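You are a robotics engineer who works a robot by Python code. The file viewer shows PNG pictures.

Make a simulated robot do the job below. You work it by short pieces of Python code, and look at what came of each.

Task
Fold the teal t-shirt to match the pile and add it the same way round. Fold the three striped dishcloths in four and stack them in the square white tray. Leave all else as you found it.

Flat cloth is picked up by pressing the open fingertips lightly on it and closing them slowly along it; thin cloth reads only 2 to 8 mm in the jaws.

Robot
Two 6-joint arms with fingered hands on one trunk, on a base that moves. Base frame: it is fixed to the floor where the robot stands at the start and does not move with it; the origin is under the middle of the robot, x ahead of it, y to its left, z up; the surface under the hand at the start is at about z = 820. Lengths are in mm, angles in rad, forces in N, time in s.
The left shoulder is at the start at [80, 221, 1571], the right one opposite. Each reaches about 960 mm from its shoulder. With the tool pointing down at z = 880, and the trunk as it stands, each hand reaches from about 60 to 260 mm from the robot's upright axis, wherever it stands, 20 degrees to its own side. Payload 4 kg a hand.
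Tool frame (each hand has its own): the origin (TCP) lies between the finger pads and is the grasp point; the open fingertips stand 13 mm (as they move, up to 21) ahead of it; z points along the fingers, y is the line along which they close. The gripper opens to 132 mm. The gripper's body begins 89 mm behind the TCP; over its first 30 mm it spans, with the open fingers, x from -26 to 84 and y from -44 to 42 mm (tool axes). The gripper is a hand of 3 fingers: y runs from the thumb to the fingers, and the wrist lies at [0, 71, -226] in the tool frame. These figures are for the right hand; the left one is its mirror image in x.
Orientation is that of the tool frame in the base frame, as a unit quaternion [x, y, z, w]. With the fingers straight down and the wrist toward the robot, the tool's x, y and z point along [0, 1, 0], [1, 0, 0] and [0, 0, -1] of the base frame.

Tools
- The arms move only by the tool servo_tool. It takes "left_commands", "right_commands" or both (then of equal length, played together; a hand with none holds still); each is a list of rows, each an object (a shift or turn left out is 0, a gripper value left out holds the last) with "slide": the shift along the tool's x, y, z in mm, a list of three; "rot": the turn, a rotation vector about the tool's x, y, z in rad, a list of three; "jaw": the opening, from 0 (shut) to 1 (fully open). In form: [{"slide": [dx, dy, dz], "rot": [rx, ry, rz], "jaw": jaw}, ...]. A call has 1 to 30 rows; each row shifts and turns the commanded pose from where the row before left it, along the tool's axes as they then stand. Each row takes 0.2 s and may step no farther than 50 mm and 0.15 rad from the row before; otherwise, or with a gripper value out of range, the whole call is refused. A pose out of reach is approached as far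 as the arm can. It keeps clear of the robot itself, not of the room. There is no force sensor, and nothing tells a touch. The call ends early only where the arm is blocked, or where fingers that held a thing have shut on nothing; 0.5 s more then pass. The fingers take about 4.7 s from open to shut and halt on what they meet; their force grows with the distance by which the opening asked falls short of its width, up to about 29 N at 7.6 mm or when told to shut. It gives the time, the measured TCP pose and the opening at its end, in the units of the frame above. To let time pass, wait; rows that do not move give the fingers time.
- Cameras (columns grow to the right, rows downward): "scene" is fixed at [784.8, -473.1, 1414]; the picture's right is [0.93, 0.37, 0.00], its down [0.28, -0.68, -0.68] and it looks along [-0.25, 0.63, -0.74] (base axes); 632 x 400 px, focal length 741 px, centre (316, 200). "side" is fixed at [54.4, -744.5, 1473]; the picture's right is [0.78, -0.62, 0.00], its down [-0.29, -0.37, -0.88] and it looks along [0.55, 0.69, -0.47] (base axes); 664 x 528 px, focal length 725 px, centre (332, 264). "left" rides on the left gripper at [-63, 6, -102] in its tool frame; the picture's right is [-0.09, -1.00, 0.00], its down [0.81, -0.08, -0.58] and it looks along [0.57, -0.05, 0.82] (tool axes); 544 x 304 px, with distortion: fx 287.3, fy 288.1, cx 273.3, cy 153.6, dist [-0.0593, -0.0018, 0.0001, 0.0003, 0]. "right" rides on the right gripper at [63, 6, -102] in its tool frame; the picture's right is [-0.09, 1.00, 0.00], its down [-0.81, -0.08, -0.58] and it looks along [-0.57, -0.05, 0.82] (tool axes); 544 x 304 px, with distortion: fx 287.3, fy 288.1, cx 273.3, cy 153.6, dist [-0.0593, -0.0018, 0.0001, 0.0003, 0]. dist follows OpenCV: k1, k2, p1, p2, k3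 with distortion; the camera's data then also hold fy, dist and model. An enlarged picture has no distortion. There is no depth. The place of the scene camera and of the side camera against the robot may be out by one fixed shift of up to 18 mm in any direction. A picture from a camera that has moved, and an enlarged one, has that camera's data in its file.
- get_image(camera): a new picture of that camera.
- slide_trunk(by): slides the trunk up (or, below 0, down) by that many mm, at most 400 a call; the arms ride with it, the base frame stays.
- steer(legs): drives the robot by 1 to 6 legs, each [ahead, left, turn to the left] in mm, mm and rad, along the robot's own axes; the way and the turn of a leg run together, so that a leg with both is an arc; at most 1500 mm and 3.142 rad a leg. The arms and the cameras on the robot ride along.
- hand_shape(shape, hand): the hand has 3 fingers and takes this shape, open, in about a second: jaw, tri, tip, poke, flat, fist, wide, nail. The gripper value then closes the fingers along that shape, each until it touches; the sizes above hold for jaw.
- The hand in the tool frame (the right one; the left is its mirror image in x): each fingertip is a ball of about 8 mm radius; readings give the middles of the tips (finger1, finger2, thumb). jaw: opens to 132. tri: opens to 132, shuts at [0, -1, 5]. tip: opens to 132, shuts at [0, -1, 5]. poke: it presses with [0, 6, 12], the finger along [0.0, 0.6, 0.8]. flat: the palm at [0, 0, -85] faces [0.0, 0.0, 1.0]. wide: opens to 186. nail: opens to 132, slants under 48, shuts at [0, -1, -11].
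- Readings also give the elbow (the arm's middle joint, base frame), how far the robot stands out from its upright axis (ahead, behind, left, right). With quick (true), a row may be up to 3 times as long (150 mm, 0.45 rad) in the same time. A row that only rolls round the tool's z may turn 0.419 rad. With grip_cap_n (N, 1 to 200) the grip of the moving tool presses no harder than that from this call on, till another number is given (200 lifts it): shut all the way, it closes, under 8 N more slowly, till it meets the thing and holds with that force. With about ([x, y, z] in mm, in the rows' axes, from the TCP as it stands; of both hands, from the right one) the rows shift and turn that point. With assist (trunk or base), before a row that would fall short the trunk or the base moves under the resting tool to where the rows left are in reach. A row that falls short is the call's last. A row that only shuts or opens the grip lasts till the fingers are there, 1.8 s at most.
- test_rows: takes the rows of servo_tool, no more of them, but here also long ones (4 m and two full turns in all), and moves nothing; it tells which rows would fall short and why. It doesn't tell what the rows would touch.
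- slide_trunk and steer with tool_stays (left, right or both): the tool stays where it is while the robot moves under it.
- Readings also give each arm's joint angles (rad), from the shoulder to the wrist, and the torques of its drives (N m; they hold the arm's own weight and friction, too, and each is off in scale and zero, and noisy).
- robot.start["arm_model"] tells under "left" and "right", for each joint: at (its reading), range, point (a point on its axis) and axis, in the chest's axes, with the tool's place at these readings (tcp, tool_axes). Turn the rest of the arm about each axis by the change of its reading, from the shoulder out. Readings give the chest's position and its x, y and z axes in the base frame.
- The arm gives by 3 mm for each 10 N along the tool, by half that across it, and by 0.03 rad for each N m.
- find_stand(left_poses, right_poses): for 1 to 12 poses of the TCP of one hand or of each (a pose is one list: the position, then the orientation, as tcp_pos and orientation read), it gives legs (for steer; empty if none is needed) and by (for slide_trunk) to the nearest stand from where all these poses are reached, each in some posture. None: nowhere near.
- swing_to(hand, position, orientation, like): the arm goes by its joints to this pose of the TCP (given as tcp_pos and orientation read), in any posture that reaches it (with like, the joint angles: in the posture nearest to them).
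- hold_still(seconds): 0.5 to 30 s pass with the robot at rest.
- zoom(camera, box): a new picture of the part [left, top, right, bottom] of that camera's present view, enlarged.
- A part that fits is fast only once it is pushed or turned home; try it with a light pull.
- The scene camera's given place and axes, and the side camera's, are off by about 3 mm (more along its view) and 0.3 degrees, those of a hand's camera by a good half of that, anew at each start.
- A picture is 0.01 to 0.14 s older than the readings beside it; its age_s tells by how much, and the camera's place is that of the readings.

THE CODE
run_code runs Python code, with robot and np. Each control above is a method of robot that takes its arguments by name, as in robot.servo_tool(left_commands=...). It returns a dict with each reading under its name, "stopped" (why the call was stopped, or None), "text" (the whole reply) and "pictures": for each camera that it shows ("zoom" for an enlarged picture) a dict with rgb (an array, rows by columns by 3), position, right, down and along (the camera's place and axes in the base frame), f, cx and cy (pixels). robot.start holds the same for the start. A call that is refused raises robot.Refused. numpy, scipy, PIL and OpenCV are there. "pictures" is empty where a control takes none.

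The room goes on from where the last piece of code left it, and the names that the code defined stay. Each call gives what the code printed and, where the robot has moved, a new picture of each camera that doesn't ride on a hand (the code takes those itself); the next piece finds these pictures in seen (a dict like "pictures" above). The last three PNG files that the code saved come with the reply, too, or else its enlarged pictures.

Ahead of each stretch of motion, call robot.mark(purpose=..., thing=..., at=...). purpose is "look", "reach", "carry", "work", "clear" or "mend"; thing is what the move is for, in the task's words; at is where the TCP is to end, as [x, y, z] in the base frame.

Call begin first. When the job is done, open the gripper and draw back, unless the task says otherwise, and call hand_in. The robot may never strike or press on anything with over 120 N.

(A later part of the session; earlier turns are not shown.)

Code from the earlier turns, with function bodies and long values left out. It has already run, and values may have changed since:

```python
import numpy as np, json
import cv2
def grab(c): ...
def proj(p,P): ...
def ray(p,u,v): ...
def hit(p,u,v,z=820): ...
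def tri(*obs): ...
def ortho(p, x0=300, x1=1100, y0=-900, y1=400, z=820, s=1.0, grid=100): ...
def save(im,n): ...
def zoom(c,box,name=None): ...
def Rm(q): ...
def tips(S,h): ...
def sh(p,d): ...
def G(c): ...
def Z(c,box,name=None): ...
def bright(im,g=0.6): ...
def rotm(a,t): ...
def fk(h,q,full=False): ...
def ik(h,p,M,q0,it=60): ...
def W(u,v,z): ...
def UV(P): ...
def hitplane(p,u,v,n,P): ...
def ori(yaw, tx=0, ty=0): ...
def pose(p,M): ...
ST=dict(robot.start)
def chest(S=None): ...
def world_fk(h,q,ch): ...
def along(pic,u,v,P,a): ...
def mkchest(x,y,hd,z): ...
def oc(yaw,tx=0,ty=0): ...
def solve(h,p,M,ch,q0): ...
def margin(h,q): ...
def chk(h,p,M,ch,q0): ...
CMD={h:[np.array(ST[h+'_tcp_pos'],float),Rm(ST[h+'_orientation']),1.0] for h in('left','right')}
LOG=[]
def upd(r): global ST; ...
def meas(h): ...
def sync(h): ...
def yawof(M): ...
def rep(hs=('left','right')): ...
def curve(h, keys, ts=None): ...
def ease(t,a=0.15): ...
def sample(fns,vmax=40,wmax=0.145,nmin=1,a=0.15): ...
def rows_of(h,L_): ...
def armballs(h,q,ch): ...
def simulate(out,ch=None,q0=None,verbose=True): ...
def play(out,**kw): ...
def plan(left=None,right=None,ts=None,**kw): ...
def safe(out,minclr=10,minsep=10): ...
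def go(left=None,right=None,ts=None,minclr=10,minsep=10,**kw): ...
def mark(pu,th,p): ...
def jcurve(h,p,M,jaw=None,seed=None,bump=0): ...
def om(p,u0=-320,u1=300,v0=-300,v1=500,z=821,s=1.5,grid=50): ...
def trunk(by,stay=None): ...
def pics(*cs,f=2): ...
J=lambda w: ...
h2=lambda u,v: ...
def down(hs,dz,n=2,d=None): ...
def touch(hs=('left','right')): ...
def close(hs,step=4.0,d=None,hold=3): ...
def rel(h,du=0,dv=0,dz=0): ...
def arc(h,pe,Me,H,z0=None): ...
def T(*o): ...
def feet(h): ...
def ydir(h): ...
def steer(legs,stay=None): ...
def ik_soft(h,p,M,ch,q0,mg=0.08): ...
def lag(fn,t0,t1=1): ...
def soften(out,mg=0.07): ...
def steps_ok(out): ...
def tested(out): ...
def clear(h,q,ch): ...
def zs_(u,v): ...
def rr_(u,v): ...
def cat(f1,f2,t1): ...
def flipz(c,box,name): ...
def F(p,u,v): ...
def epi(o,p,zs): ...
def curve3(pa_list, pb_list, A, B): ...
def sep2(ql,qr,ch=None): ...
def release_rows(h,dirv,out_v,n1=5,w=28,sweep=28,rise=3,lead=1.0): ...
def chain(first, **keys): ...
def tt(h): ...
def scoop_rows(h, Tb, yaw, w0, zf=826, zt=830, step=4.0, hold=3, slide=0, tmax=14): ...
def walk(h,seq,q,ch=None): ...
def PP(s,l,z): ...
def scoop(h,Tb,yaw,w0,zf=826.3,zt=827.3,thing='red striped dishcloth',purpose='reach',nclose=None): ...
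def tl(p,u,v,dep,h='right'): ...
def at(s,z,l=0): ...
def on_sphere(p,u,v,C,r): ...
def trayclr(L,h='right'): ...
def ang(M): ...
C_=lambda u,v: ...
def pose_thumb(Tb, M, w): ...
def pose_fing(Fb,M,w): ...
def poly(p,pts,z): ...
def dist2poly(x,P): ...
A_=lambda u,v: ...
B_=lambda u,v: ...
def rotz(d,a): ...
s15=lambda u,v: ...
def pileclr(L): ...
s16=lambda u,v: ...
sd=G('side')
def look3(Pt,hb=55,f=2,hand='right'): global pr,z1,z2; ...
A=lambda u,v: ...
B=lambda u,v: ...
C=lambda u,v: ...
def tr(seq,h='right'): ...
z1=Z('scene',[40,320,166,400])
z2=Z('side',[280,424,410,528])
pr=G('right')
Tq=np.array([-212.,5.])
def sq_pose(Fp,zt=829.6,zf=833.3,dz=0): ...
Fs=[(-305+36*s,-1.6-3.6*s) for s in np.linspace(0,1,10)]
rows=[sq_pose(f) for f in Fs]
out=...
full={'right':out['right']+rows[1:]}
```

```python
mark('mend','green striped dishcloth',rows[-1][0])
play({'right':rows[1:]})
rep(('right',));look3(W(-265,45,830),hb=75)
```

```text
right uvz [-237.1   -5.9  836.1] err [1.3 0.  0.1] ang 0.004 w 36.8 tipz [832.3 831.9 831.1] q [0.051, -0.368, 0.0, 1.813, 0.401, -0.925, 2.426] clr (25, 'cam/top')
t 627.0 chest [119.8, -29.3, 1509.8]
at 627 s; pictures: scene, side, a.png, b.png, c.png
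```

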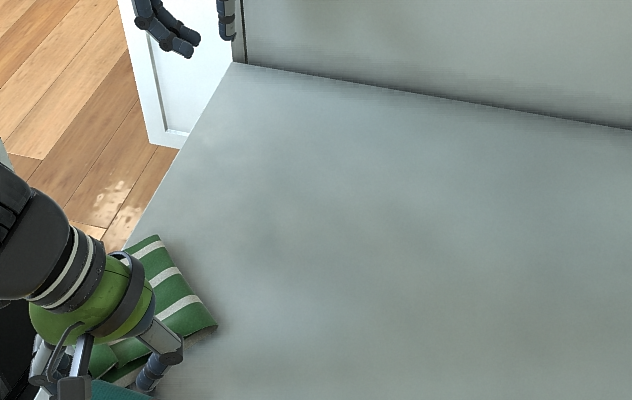

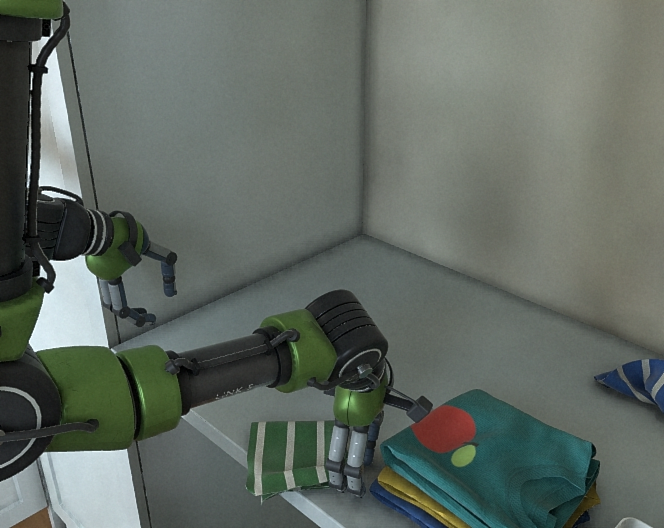

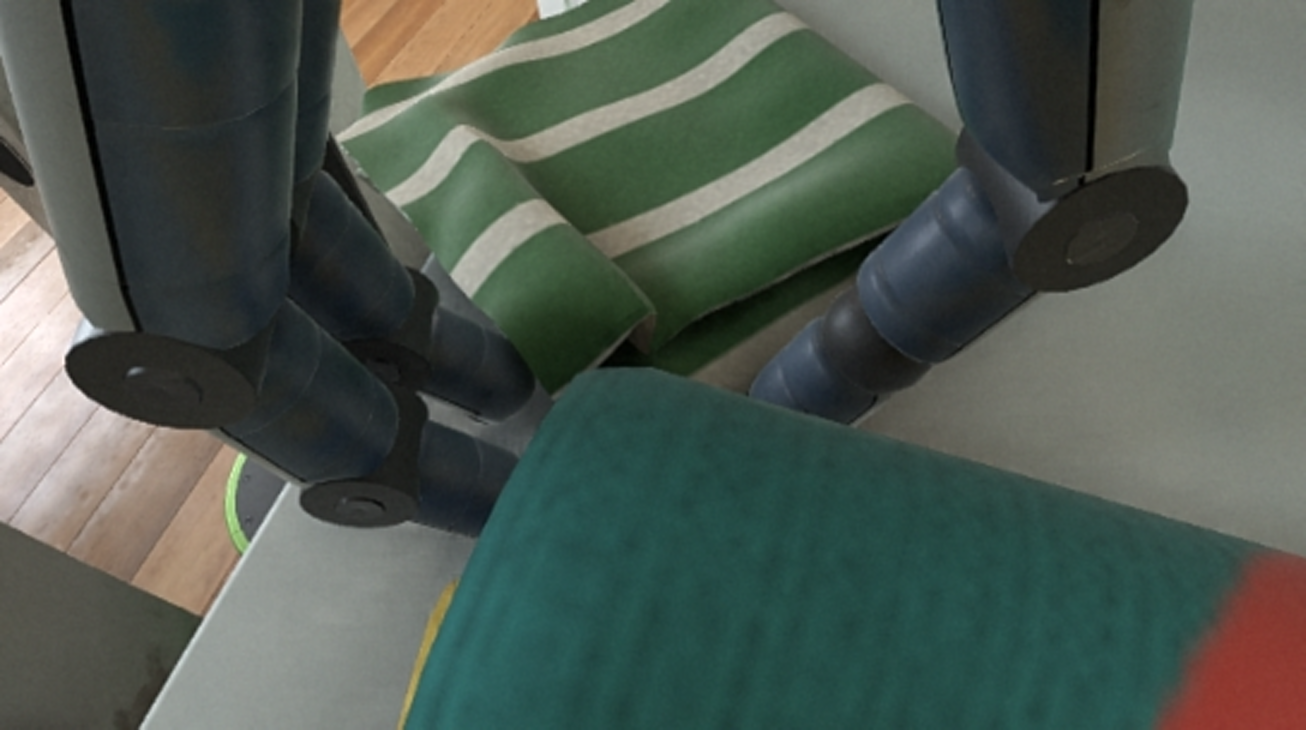

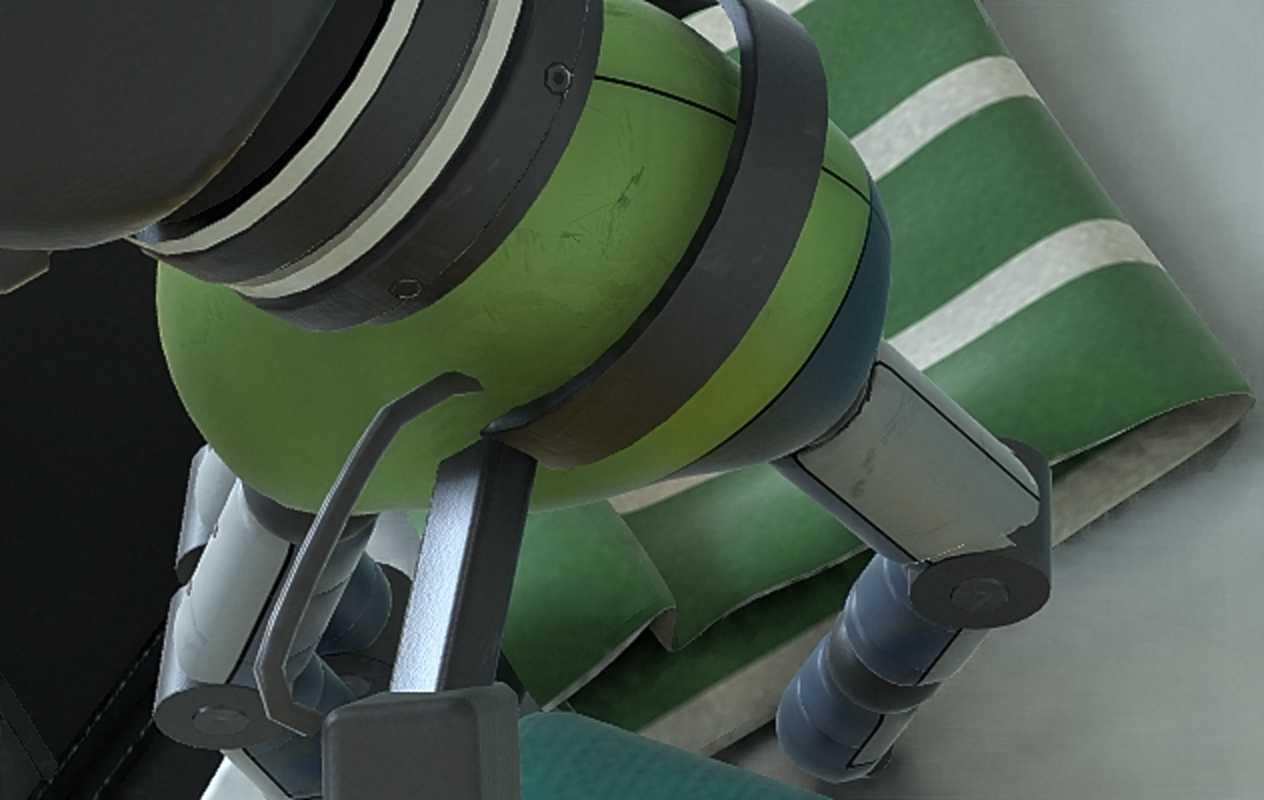

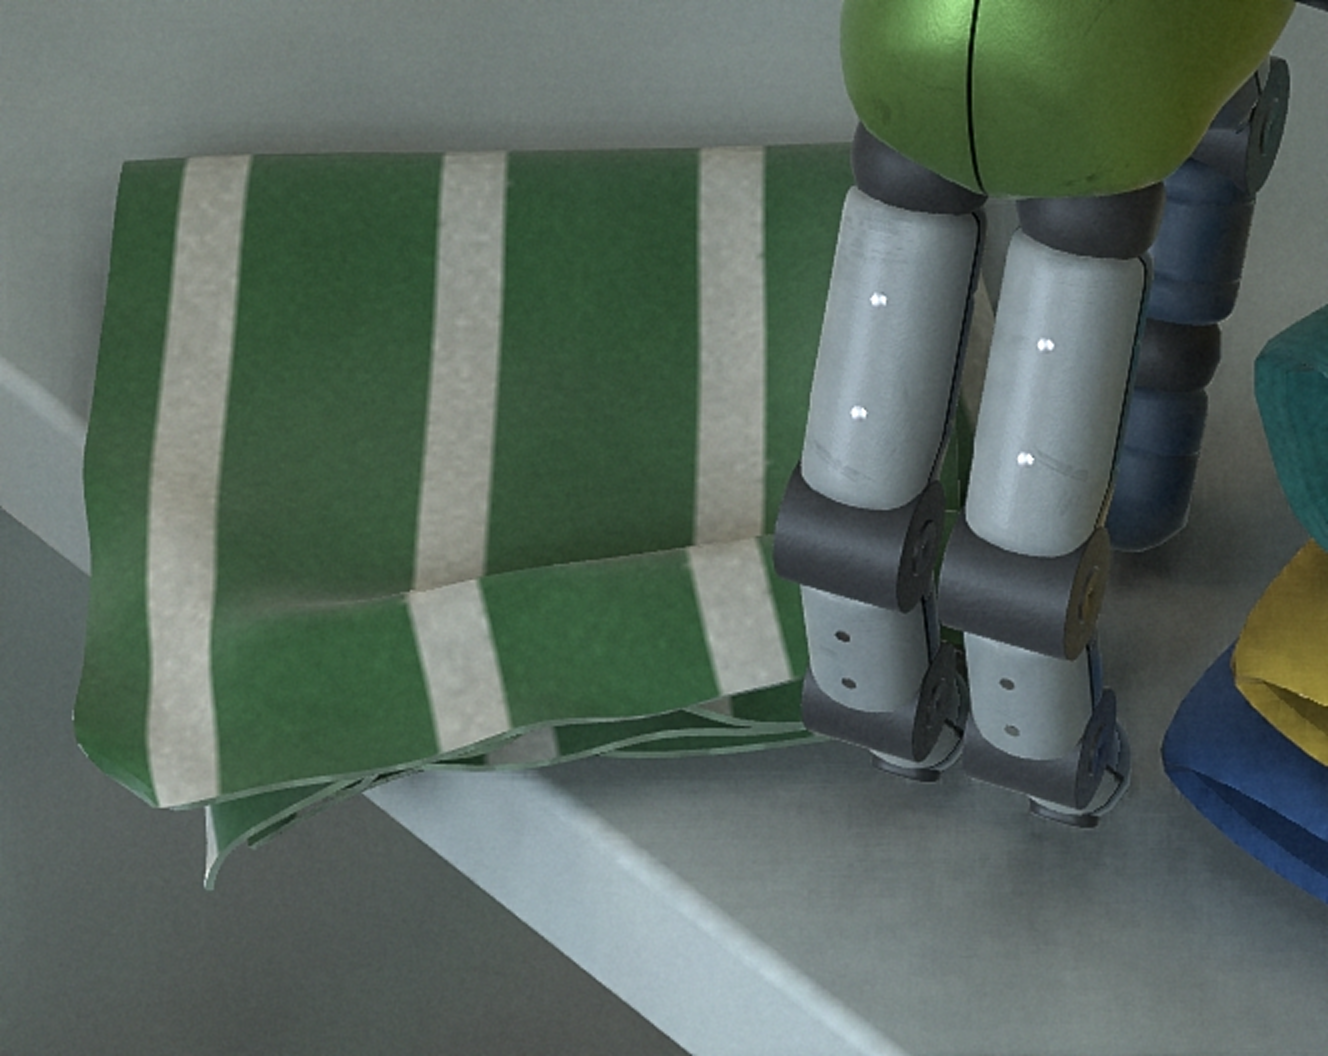

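```python
print('ridge band3',T(A(530,200),C(690,548)),T(A(565,222),C(760,537)))
print('ridge band2',T(A(462,126),C(410,592)),T(A(483,138),C(480,578)))
print('ridge end',T(A(652,308),B(672,608)))
print('edge band3',T(A(450,275),C(722,695)),T(A(472,297),C(793,680)))
print('edge band2',T(A(388,194),C(442,752)))
print('edge band1',T(A(335,138),C(158,805)))
print('Rt',T(A(553,397),B(548,712)))
print('F',UV(hit(*B(1252,400),830)),'N',UV(hit(*C(125,162),836)))
print('l2 corner',[UV(hit(*C(208,888),z)).tolist() for z in (820,825)],'bottom corner',[UV(hit(*C(250,845),z)).tolist() for z in (820,825)])
```

```text
ridge band3 (array([-273.1,   31.5,  842.1]), [0.2, 0.2]) (array([-263.9,   27.2,  841.3]), [0.2, 0.2])
ridge band2 (array([-303. ,   57.1,  837.3]), [0.1, 0.1]) (array([-294.7,   51.9,  838.3]), [0.4, 0.4])
ridge end (array([-237.9,    5.7,  845.8]), [1.4, 1.4])
edge band3 (array([-284.9,   13.2,  835.6]), [0.1, 0.1]) (array([-276.9,    7.6,  836.9]), [0.2, 0.2])
edge band2 (array([-315.5,   37. ,  830.4]), [0.1, 0.1])
edge band1 (array([-347. ,   59.6,  826.2]), [0.8, 0.8])
Rt (array([-250.3,  -12.7,  840.5]), [1.3, 1.3])
F [-169.5   71.7  830. ] N [-271.2  157.1  836. ]
l2 corner [[-348.0, 49.0, 820.0], [-350.9, 45.2, 825.0]] bottom corner [[-338.9, 50.8, 820.0], [-341.9, 47.0, 825.0]]
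at 627 s; pictures: none, as the robot has not moved
```

```python
print('bottom fold now',UV(hit(*B(700,757),824)),UV(hit(*B(1060,542),824)))
q=np.array(ST['right_joint angles'])
for yaw in(-152,-160):
  for tx in (32,42):
    print(yaw,tx);M=oc(yaw,tx,0)
    seq=[(W(-262,-4,860),oc(-158,0,0)),(W(-310,25,865),oc(yaw,15,0)),(W(-340,45,850),oc(yaw,28,0)),(pose_fing((-352,42,803),M,52),M),(pose_fing((-319,54,803),M,52),M),(pose_fing((-319,54,820),M,10),M),(W(-300,65,880),oc(-150,28,0)),(W(-265,75,960),oc(-145,10,0))]
    walk('right',seq,q)
```

```text
bottom fold now [-230.8   -7.2  824. ] [-191.7   42.3  824. ]
-152 32
   r [-262.   -4.  860.] [ 0.1  -0.46  0.    1.93  0.48 -0.93  2.35] 0 0.63 (47, 'cam/top')
   r [-310.   25.  865.] [ 0.33 -0.67  0.    1.97  1.   -0.9   1.71] 0 0.48 (48, 'cam/top')
   r [-340.   45.  850.] [ 0.82 -0.74  0.    1.83  1.28 -1.27  1.16] 0 0.41 (49, 'cam/top')
   r [-329.   54.  825.] [ 0.76 -0.69  0.    1.68  1.4  -1.24  1.06] 0 0.46 (30, 'cam/top')
   r [-296.   66.  825.] [ 0.31 -0.65  0.    1.67  1.61 -0.86  1.12] 0 0.51 (1, 'cam/top')
   r [-312.   58.  831.] [ 0.52 -0.68  0.    1.7   1.5  -1.04  1.12] 0 0.48 (17, 'cam/top')
   r [-300.   65.  880.] [ 0.29 -0.72  0.    1.93  1.37 -0.86  1.41] 0 0.43 (54, 'cam/top')
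   r [-265.   75.  960.] [-0.11 -0.58  0.    2.24  0.57 -0.98  2.37] 0 0.32 (214, 'cam/top')
-152 42
   r [-262.   -4.  860.] [ 0.1  -0.46  0.    1.93  0.48 -0.93  2.35] 0 0.63 (47, 'cam/top')
   r [-310.   25.  865.] [ 0.33 -0.67  0.    1.97  1.   -0.9   1.71] 0 0.48 (48, 'cam/top')
   r [-340.   45.  850.] [ 0.82 -0.74  0.    1.83  1.28 -1.27  1.16] 0 0.41 (49, 'cam/top')
   r [-333.   52.  830.] [ 1.25 -0.63  0.    1.56  1.28 -1.71  0.89] 0 0.3 (43, 'cam/top')
   r [-300.   64.  830.] [ 0.67 -0.62  0.    1.56  1.63 -1.26  0.95] 0 0.53 (11, 'cam/top')
   r [-313.   57.  832.] [ 0.92 -0.63  0.    1.57  1.48 -1.45  0.95] 0 0.52 (25, 'cam/top')
   r [-300.   65.  880.] [ 0.29 -0.72  0.    1.93  1.37 -0.86  1.41] 0 0.43 (54, 'cam/top')
   r [-265.   75.  960.] [-0.11 -0.58  0.    2.24  0.57 -0.98  2.37] 0 0.32 (214, 'cam/top')
-160 32
   r [-262.   -4.  860.] [ 0.1  -0.46  0.    1.93  0.48 -0.93  2.35] 0 0.63 (47, 'cam/top')
   r [-310.   25.  865.] [ 0.21 -0.71  0.    1.98  0.96 -0.68  1.87] 0 0.44 (49, 'cam/top')
   r [-340.   45.  850.] [ 0.68 -0.79  0.    1.84  1.41 -1.03  1.18] 0 0.36 (58, 'cam/top')
   r [-327.   51.  825.] [ 0.61 -0.73  0.    1.69  1.57 -0.99  1.05] 0 0.42 (39, 'cam/top')
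   r [-294.   63.  825.] [ 0.09 -0.68  0.    1.68  1.89 -0.56  1.  ] 0 0.47 (9, 'cam/top')
   r [-311.   57.  831.] [ 0.28 -0.72  0.    1.71  1.75 -0.72  1.06] 0 0.44 (26, 'cam/top')
   r [-300.   65.  880.] [ 0.29 -0.72  0.    1.93  1.37 -0.86  1.41] 0 0.43 (54, 'cam/top')
   r [-265.   75.  960.] [-0.11 -0.58  0.    2.24  0.57 -0.98  2.37] 0 0.32 (214, 'cam/top')
-160 42
   r [-262.   -4.  860.] [ 0.1  -0.46  0.    1.93  0.48 -0.93  2.35] 0 0.63 (47, 'cam/top')
   r [-310.   25.  865.] [ 0.21 -0.71  0.    1.98  0.96 -0.68  1.87] 0 0.44 (49, 'cam/top')
   r [-340.   45.  850.] [ 0.68 -0.79  0.    1.84  1.41 -1.03  1.18] 0 0.36 (58, 'cam/top')
   r [-331.   50.  830.] [ 1.4  -0.68  0.    1.57  1.27 -1.71  0.85] 0 0.3 (54, 'cam/top')
   r [-298.   62.  830.] [ 0.46 -0.67  0.    1.57  1.88 -0.99  0.85] 0 0.48 (22, 'cam/top')
   r [-313.   56.  832.] [ 0.83 -0.69  0.    1.58  1.63 -1.27  0.91] 0 0.46 (36, 'cam/top')
   r [-300.   65.  880.] [ 0.29 -0.72  0.    1.93  1.37 -0.86  1.41] 0 0.43 (54, 'cam/top')
   r [-265.   75.  960.] [-0.11 -0.58  0.    2.24  0.57 -0.98  2.37] 0 0.32 (214, 'cam/top')
at 627 s; pictures: none, as the robot has not moved
```

```python
M=oc(-160,28,0);P=W(-345,43,848)
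mark('reach','green striped dishcloth',P)
first=[sq_pose(Fs[k],zf=832) for k in (7,5,4)]
out=chain({'right':first},right=[(W(-256,-5,866),oc(-162,0,0),J(58)),(W(-315,22,868),oc(-160,14,0),J(54)),(P,M,J(52))],vmax=24)
if safe(out,minclr=5): play(out)
rep(('right',));look3(W(-275,55,830),hb=75)
```

```text
rows 13 [ikerr,jmargin,clear,dq] {'right': [0, 0.36, (22, 'cam/top'), 0.24]} sep 160 {'right': [0.81, -0.79, 0.0, 1.83, 1.36, -1.14, 1.15]}
right uvz [-302.8   16.6  867.4] err [ 45.1 -21.   19.4] ang 0.287 w 52.3 tipz [855.6 855.7 870.5] q [0.183, -0.682, 0.0, 2.005, 0.806, -0.707, 2.033] clr (53, 'cam/top')
t 629.4 chest [119.8, -29.3, 1509.8]
at 629 s; pictures: scene, side, a.png, b.png, c.png
```

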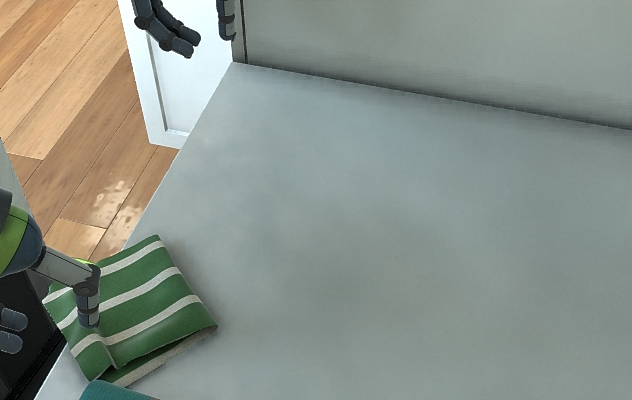

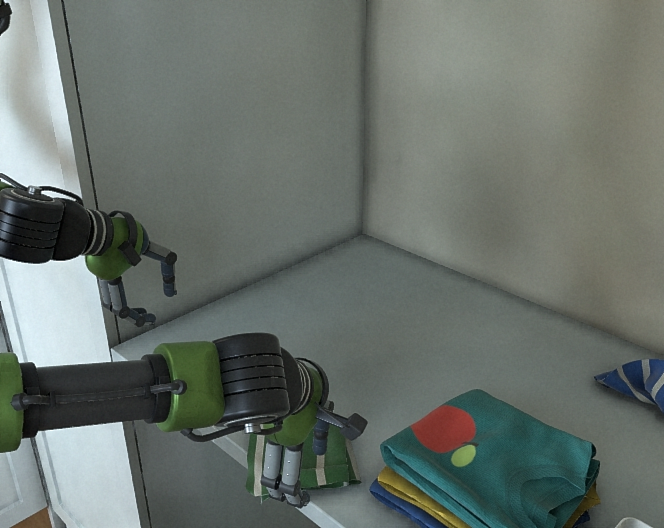

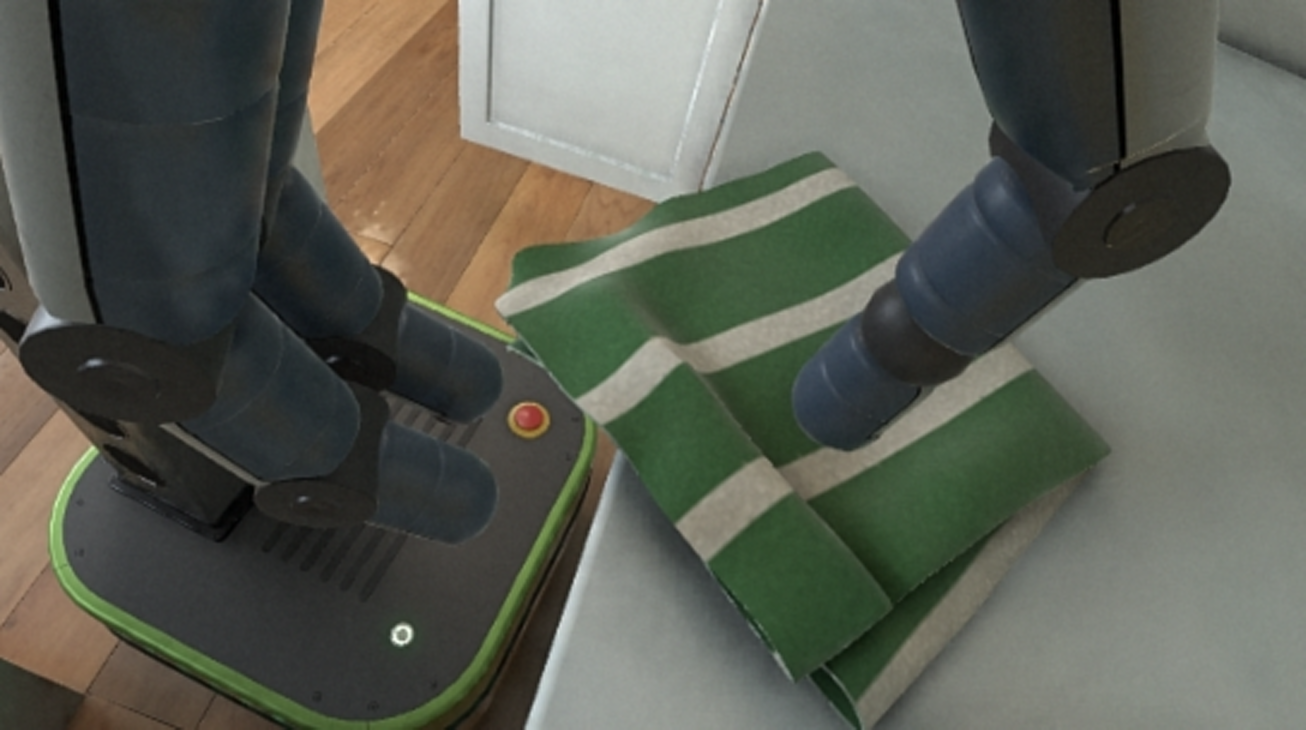

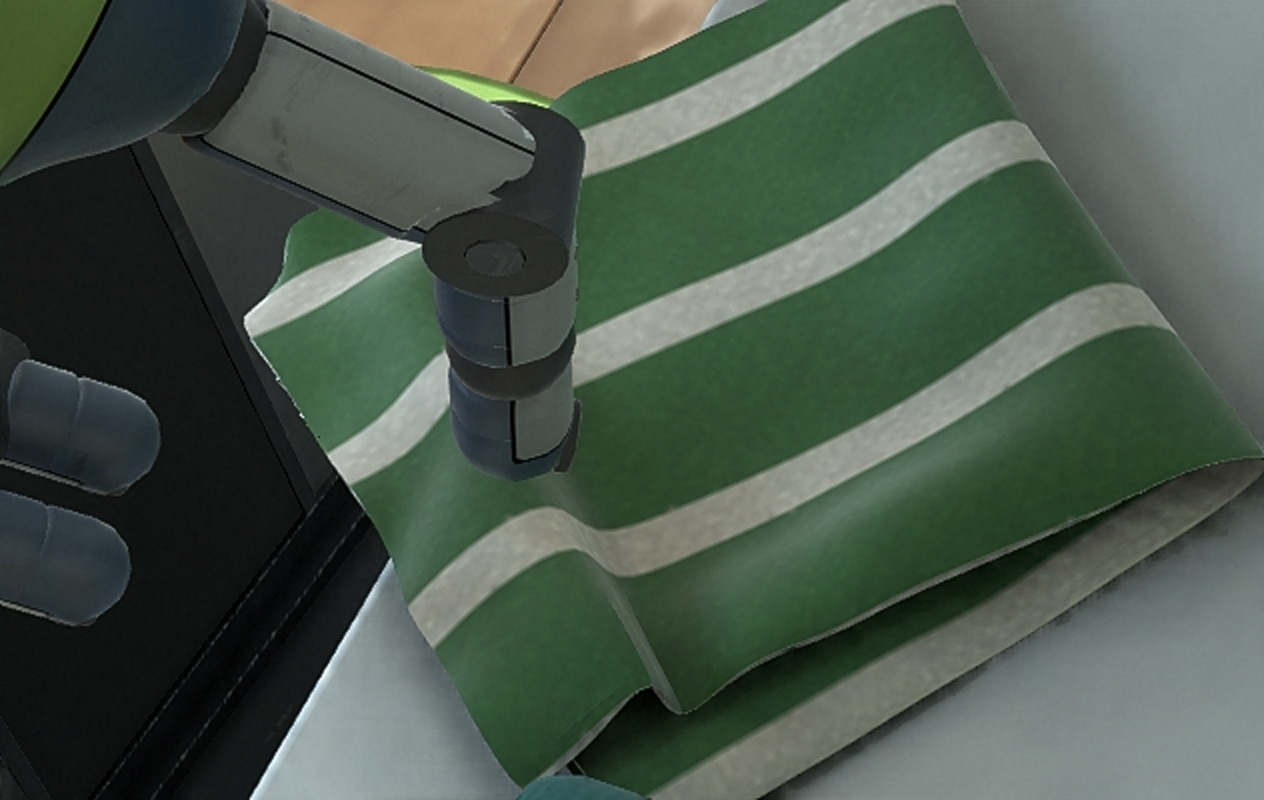

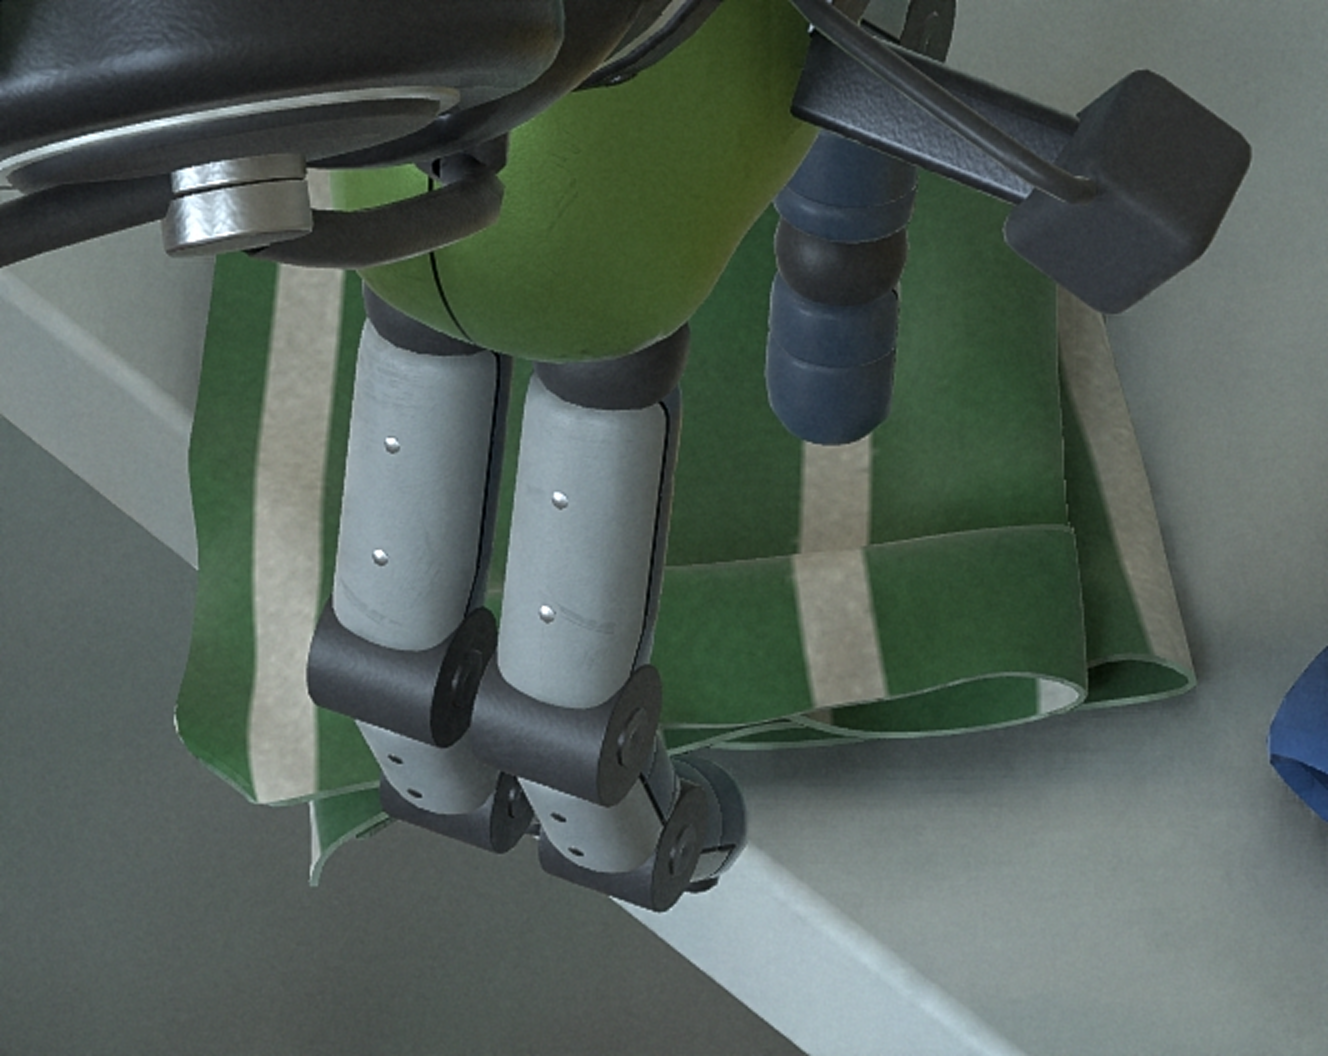

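```python
print(LOG[-1]['text'][:700])
sync('right');CMD['right'][2]=J(52)
def tr(seq,h='right'):
    old=list(CMD[h]);L=[(p,M,CMD[h][2]) for p,M in seq]
    r=robot.test_rows(**{h+'_commands':rows_of(h,L)});CMD[h]=old;return r['text'].split('\n')[0][:330]
for yaw,tx in[(-160,28),(-152,28),(-152,20),(-160,20),(-145,28),(-160,14)]:
    M=oc(yaw,tx,0)
    print(yaw,tx,tr([(W(-325,40,862),oc(yaw,15,0)),(pose_fing((-352,42,810),M,52),M),(pose_fing((-319,54,808),M,52),M),(pose_fing((-319,54,822),M,10),M)]))
```

```text
clock: 629.4
left_tcp_pos: [402.2, 117.7, 944.9]
left_orientation: [0.742, -0.634, 0.141, -0.165]
left_width: 32.1
left_shape: jaw
left_fingertips: [[-12.5, 23.9, 4.5], [12.5, 24.9, 5.5], [0.5, -25.2, 4.5]]
left_joint angles: [-1.143, -0.738, 0.0, 2.162, -1.161, -1.264, -1.548]
left_joint torques: [-1.37, -5.27, -0.77, 7.39, -0.93, 0.03, 0.04]
left_elbow: [106.0, 395.0, 1207.0]
right_tcp_pos: [416.4, -220.9, 867.4]
right_orientation: [0.845, -0.524, 0.054, -0.085]
right_width: 52.3
right_shape: jaw
right_fingertips: [[12.5, 33.3, 5.3], [-12.2, 33.3, 5.1], [-0.6, -35.4, 4.1]]
right_joint angles: [0.183, -0.682, 0.0, 2.005, 0.806, -0.707, 2.033]
right_joint torques: [0.45, -2.9, -1.03, 4.9, 0.
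-160 28 right hand would fall short: row 2 (row 2: the arm would meet the robot's body; short by 20.0 mm and 0.122 rad; another posture of the arm reaches the last pose; with assist the robot looks for a place from which the rows are in reach)
-152 28 right hand would fall short: row 1, 2, 3, 4 (row 1: the arm would meet the robot's body; short by 32.0 mm and 0.157 rad; no clear posture reaches the last pose from here; it does with the base 100.0 mm ahead and 0.0 to the left; it does with the tool turned by [-0.192, -0.14, -0.122] rad about the base axes; with assist the robo
-152 20 right hand would fall short: row 1, 2 (row 1: the arm would meet the robot's body; short by 32.0 mm and 0.157 rad; another posture of the arm reaches the last pose; with assist the robot looks for a place from which the rows are in reach)
-160 20 every row is in reach
-145 28 right hand would fall short: row 1, 2, 3, 4 (row 1: the arm would meet the robot's body; short by 33.0 mm and 0.279 rad; no clear posture reaches the last pose from here; it does with the base 100.0 mm ahead and 0.0 to the left; it does with the tool turned by [-0.175, -0.157, -0.122] rad about the base axes; with assist the rob
-160 14 every row is in reach
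at 629 s; pictures: scene, side
```

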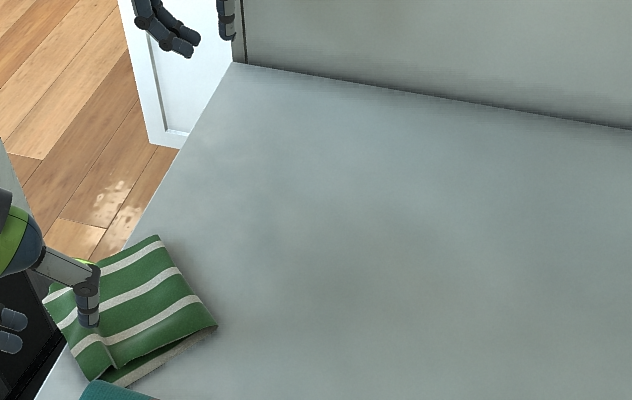

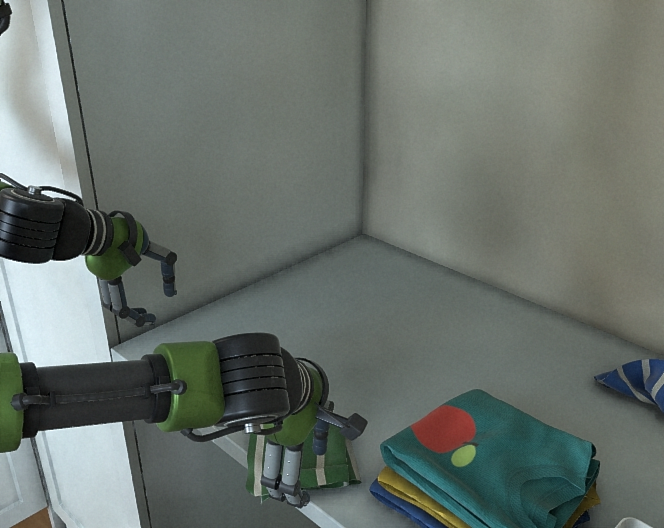

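```python
for yaw,tx in[(-160,24),(-164,24),(-164,28),(-168,24),(-168,28),(-168,34),(-164,34),(-172,28),(-172,34)]:
    M=oc(yaw,tx,0)
    seq=[(W(-322,42,864),oc(-163,13,0)),(pose_fing((-358,42,825),M,56),M),(pose_fing((-350,44,808),M,56),M),(pose_fing((-319,53,808),M,56),M),(pose_fing((-319,53,822),M,10),M)]
    qq=np.array(ST['right_joint angles']);Q=[]
    for p_,M_ in seq: qq,e=solve('right',p_,M_,chest(),qq);Q.append(qq[[0,4,5,6]].round(2).tolist())
    print(yaw,tx,tr(seq)[:110],Q)
```

```text
-160 24 every row is in reach [[-0.03, 0.71, -0.48, 2.25], [0.19, 1.47, -0.58, 1.37], [0.12, 1.54, -0.52, 1.33], [-0.07, 1.5, -0.36, 1.46], [0.05, 1.51, -0.46, 1.4]]
-164 24 every row is in reach [[-0.03, 0.71, -0.48, 2.25], [0.03, 1.57, -0.39, 1.38], [-0.02, 1.66, -0.34, 1.3], [-0.17, 1.58, -0.21, 1.46], [-0.09, 1.62, -0.28, 1.38]]
-164 28 every row is in reach [[-0.03, 0.71, -0.48, 2.25], [0.2, 1.7, -0.55, 1.17], [0.1, 1.82, -0.47, 1.09], [-0.12, 1.97, -0.28, 1.05], [-0.02, 1.89, -0.37, 1.08]]
-168 24 every row is in reach [[-0.03, 0.71, -0.48, 2.25], [-0.14, 1.77, -0.17, 1.28], [-0.18, 1.99, -0.15, 1.08], [-0.27, 1.84, -0.06, 1.28], [-0.24, 1.98, -0.09, 1.12]]
-168 28 every row is in reach [[-0.03, 0.71, -0.48, 2.25], [-0.06, 2.08, -0.29, 0.94], [-0.13, 2.3, -0.26, 0.75], [-0.25, 2.61, -0.15, 0.5], [-0.23, 2.59, -0.18, 0.51]]
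-168 34 every row is in reach [[-0.03, 0.71, -0.48, 2.25], [0.28, 1.95, -0.64, 0.91], [0.06, 2.26, -0.5, 0.71], [-0.23, 2.81, -0.32, 0.29], [-0.18, 2.71, -0.36, 0.36]]
-164 34 right hand would fall short: row 2, 3 (row 2: the arm would meet the robot's body; short by 7.0 mm and 0.14 ra [[-0.03, 0.71, -0.48, 2.25], [0.7, 1.59, -1.03, 1.04], [0.44, 1.78, -0.82, 0.97], [-0.02, 2.19, -0.45, 0.79], [0.16, 2.0, -0.6, 0.89]]
-172 28 right hand would fall short: row 2, 3, 4, 5 (row 2: the arm can't take that pose from this posture; short by 6 [[-0.03, 0.71, -0.48, 2.25], [-0.4, 0.69, 0.2, 2.51], [-0.39, 0.6, 0.22, 2.6], [-0.39, 0.76, 0.17, 2.44], [-0.44, 0.85, 0.22, 2.38]]
-172 34 right hand would fall short: row 2, 3, 4, 5 (row 2: the arm can't take that pose from this posture; short by 5 [[-0.03, 0.71, -0.48, 2.25], [-0.62, 0.86, 0.46, 2.44], [-0.52, 0.64, 0.42, 2.62], [-0.45, 0.56, 0.34, 2.66], [-0.54, 0.71, 0.41, 2.55]]
at 629 s; pictures: scene, side
```

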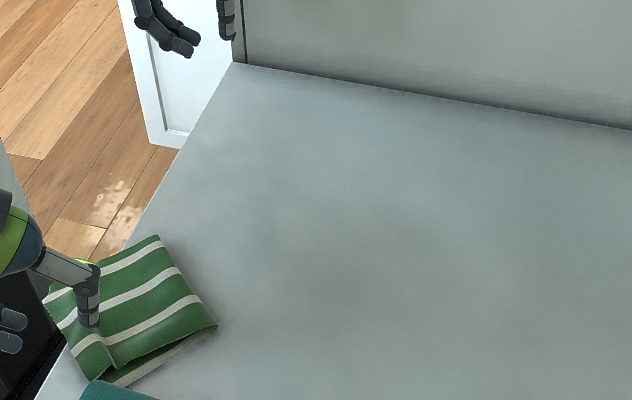

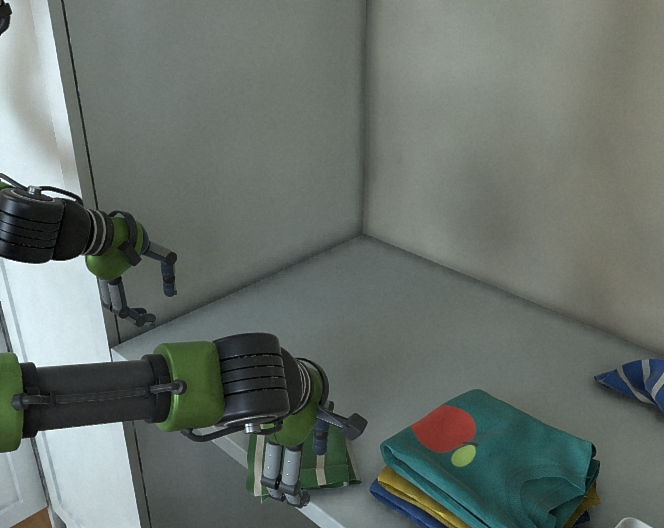

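```python
M=oc(-163,27,0);w=62
P=pose_fing((-319,55,807),M,w)
mark('reach','green striped dishcloth',P)
out=plan(right=[(W(-326,42,864),oc(-163,14,0),J(w)),(pose_fing((-366,42,826),oc(-164,25,0),w),oc(-164,25,0),J(w)),(pose_fing((-356,44,808),M,w),M,J(w)),(P,M,J(w))],vmax=16)
print([UV(p+M_@np.array([0,j*66+8,5])).round().tolist() for p,M_,j in out['right']])
print([UV(p+M_@np.array([0,-j*66-9,4.5])).round().tolist() for p,M_,j in out['right']])
t_=robot.test_rows(right_commands=rows_of('right',out['right']))['text'].split('\n')[0];print(t_)
if 'every row' in t_: play(out)
rep(('right',));look3(W(-300,55,830),hb=60)
```

```text
[[-342.0, 9.0, 854.0], [-352.0, 21.0, 853.0], [-360.0, 31.0, 850.0], [-364.0, 35.0, 845.0], [-366.0, 38.0, 838.0], [-366.0, 41.0, 829.0], [-362.0, 43.0, 815.0], [-352.0, 45.0, 808.0], [-339.0, 49.0, 807.0], [-325.0, 53.0, 807.0], [-319.0, 55.0, 807.0]]
[[-269.0, 34.0, 871.0], [-279.0, 45.0, 871.0], [-287.0, 53.0, 870.0], [-292.0, 57.0, 869.0], [-295.0, 59.0, 866.0], [-297.0, 61.0, 862.0], [-294.0, 63.0, 850.0], [-285.0, 66.0, 844.0], [-272.0, 69.0, 844.0], [-258.0, 74.0, 843.0], [-252.0, 76.0, 843.0]]
every row is in reach
right uvz [-288.4   64.1  829.1] err [-0.4 -0.4 -0.1] ang 0.004 w 61.6 tipz [807.2 807.5 844.1] q [-0.133, -0.682, 0.0, 1.754, 1.873, -0.279, 1.145] clr (11, 'cam/top')
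t 632.0 chest [119.7, -29.4, 1509.8]
at 632 s; pictures: scene, side, a.png, b.png, c.png
```

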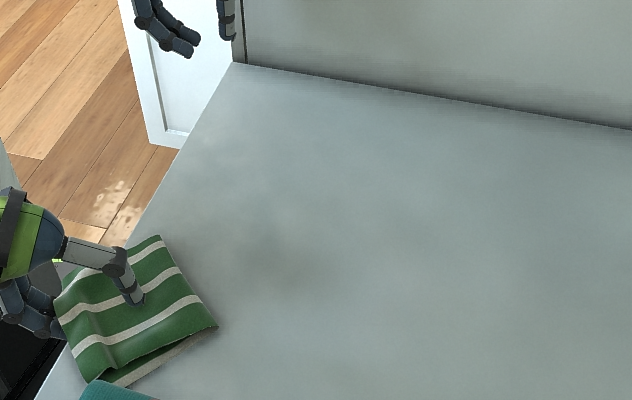

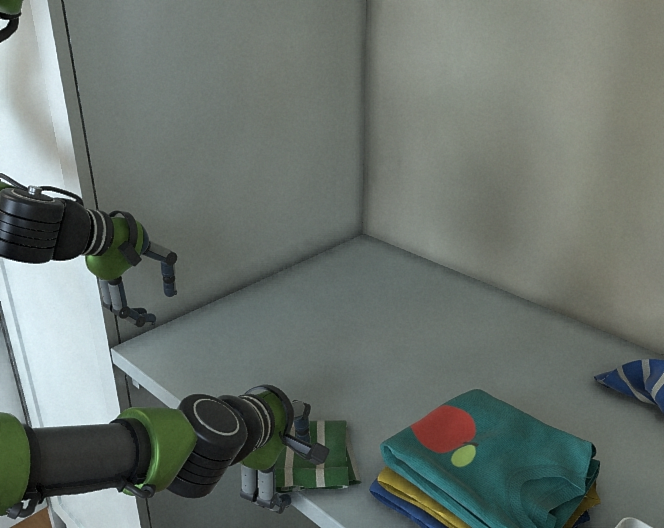

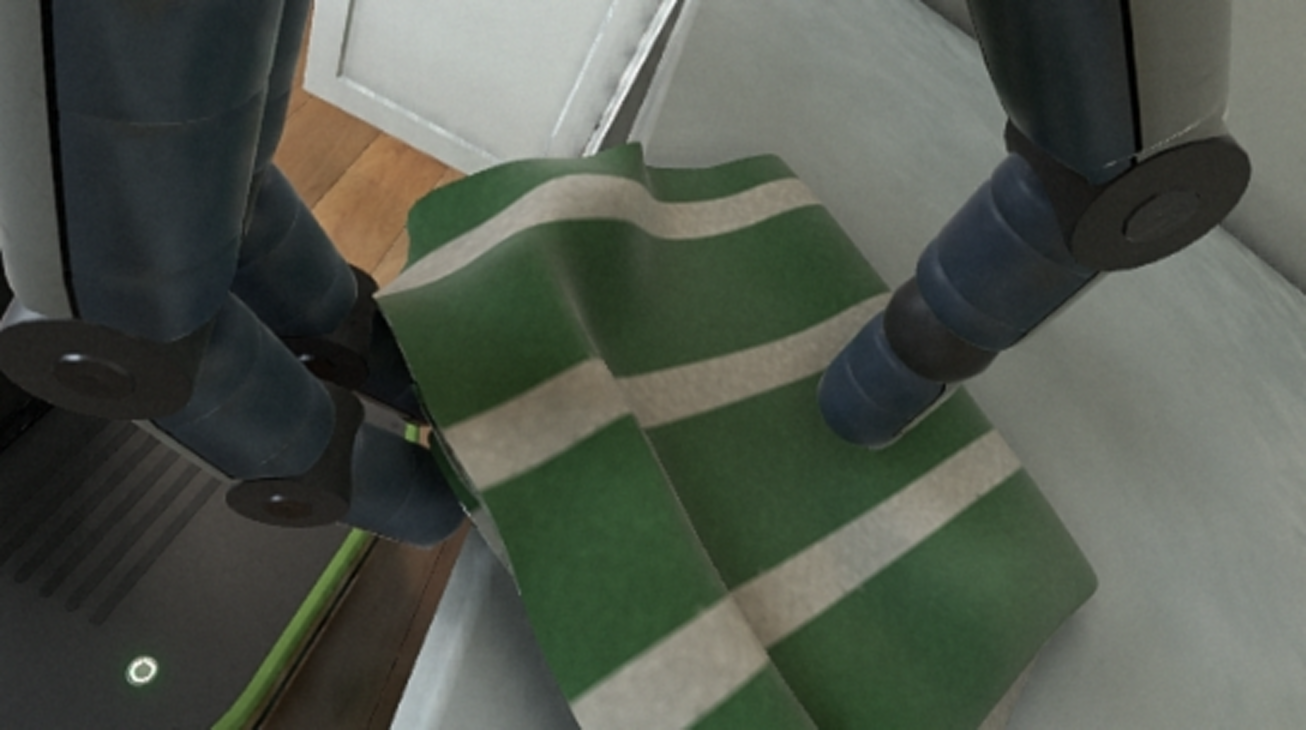

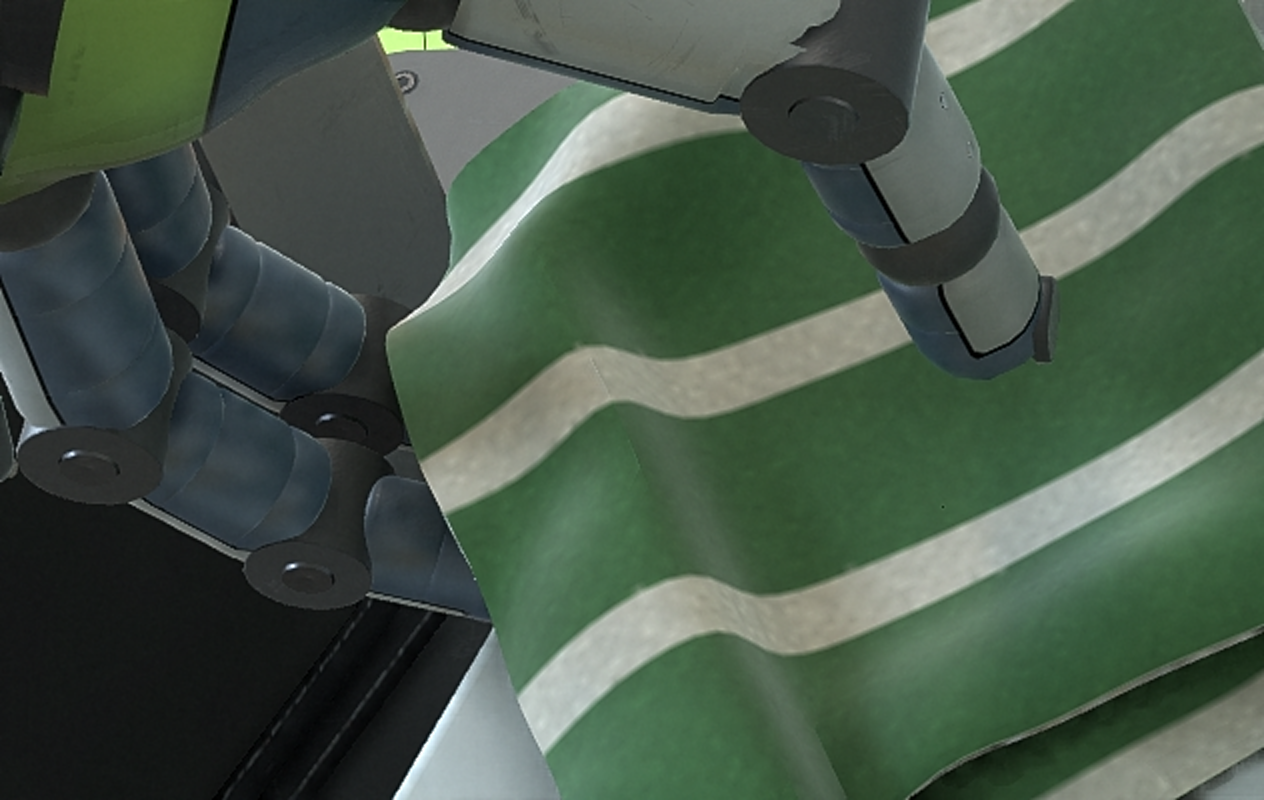

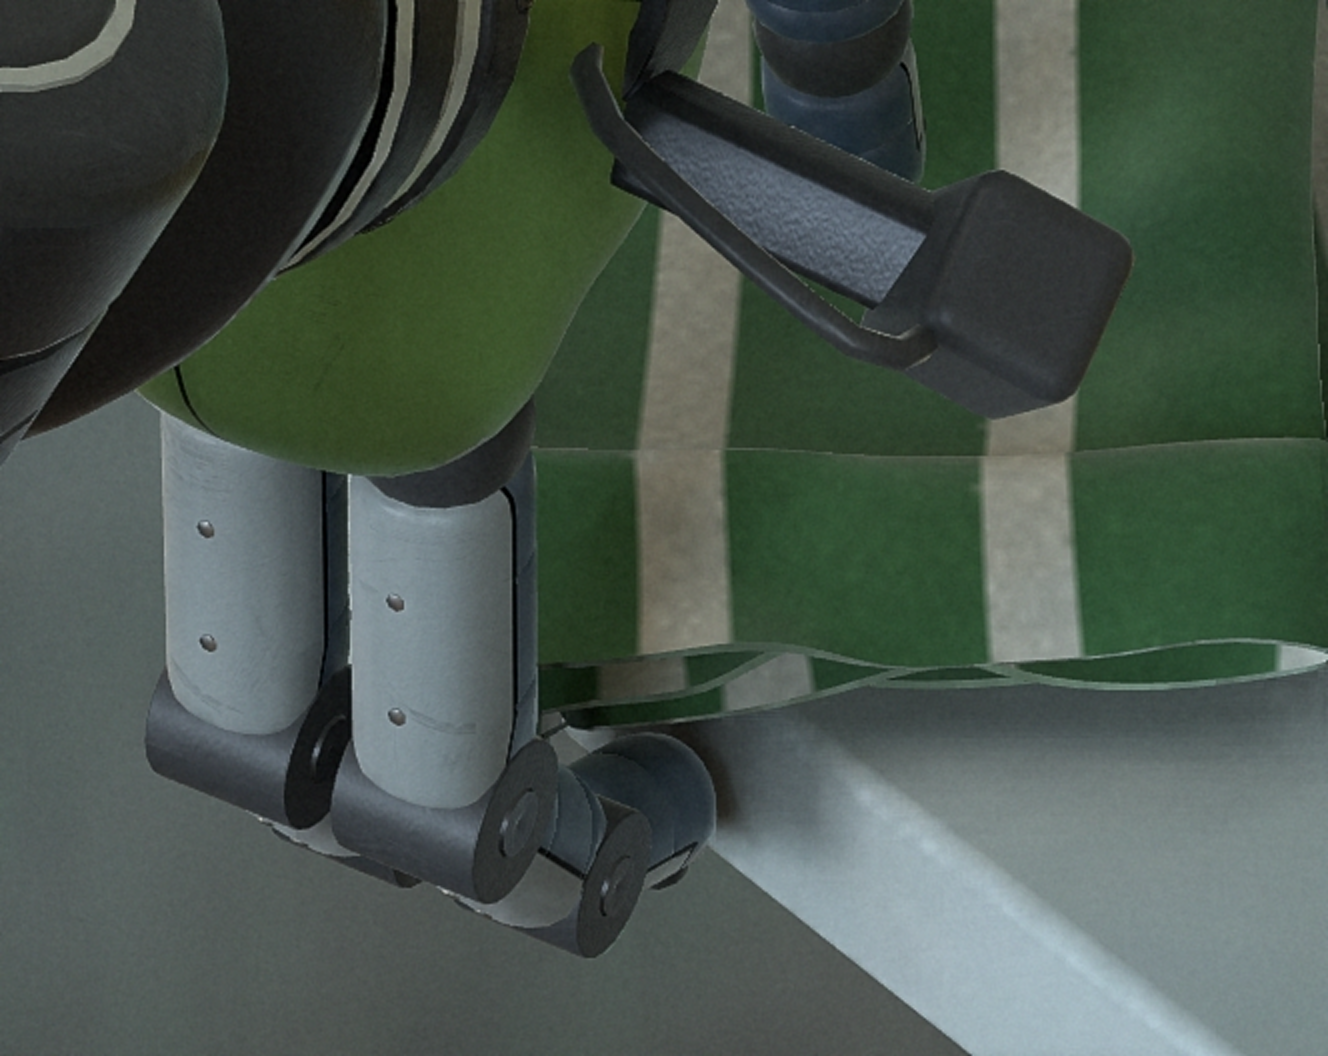

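```python
za=flipz('right',[320,50,420,200],'a.png')
c=proj(sd,W(-320,50,820));print(c)
zb=Z('side',[int(c[0])-30,min(int(c[1])-24,480),int(c[0])+30,min(int(c[1])+24,528)]);save(cv2.resize(zb['rgb'],None,fx=2,fy=2,interpolation=cv2.INTER_CUBIC),'b.png')
zc=Z('left',[140,244,250,304]);save(cv2.resize(zc['rgb'],None,fx=2,fy=2,interpolation=cv2.INTER_CUBIC),'c.png')
print('top band1 end',T(A(376,297),B(388,330)),'band2 edge',T(A(440,430),B(420,462),C(640,655)))
```

```text
[278.02914694 491.98575919]
top band1 end (array([-335.5,   61. ,  826.1]), [0.9, 0.9]) band2 edge (array([-317.3,   39.8,  833.2]), [0.6, 1.1, 0.8])
at 632 s; pictures: a.png, b.png, c.png
```

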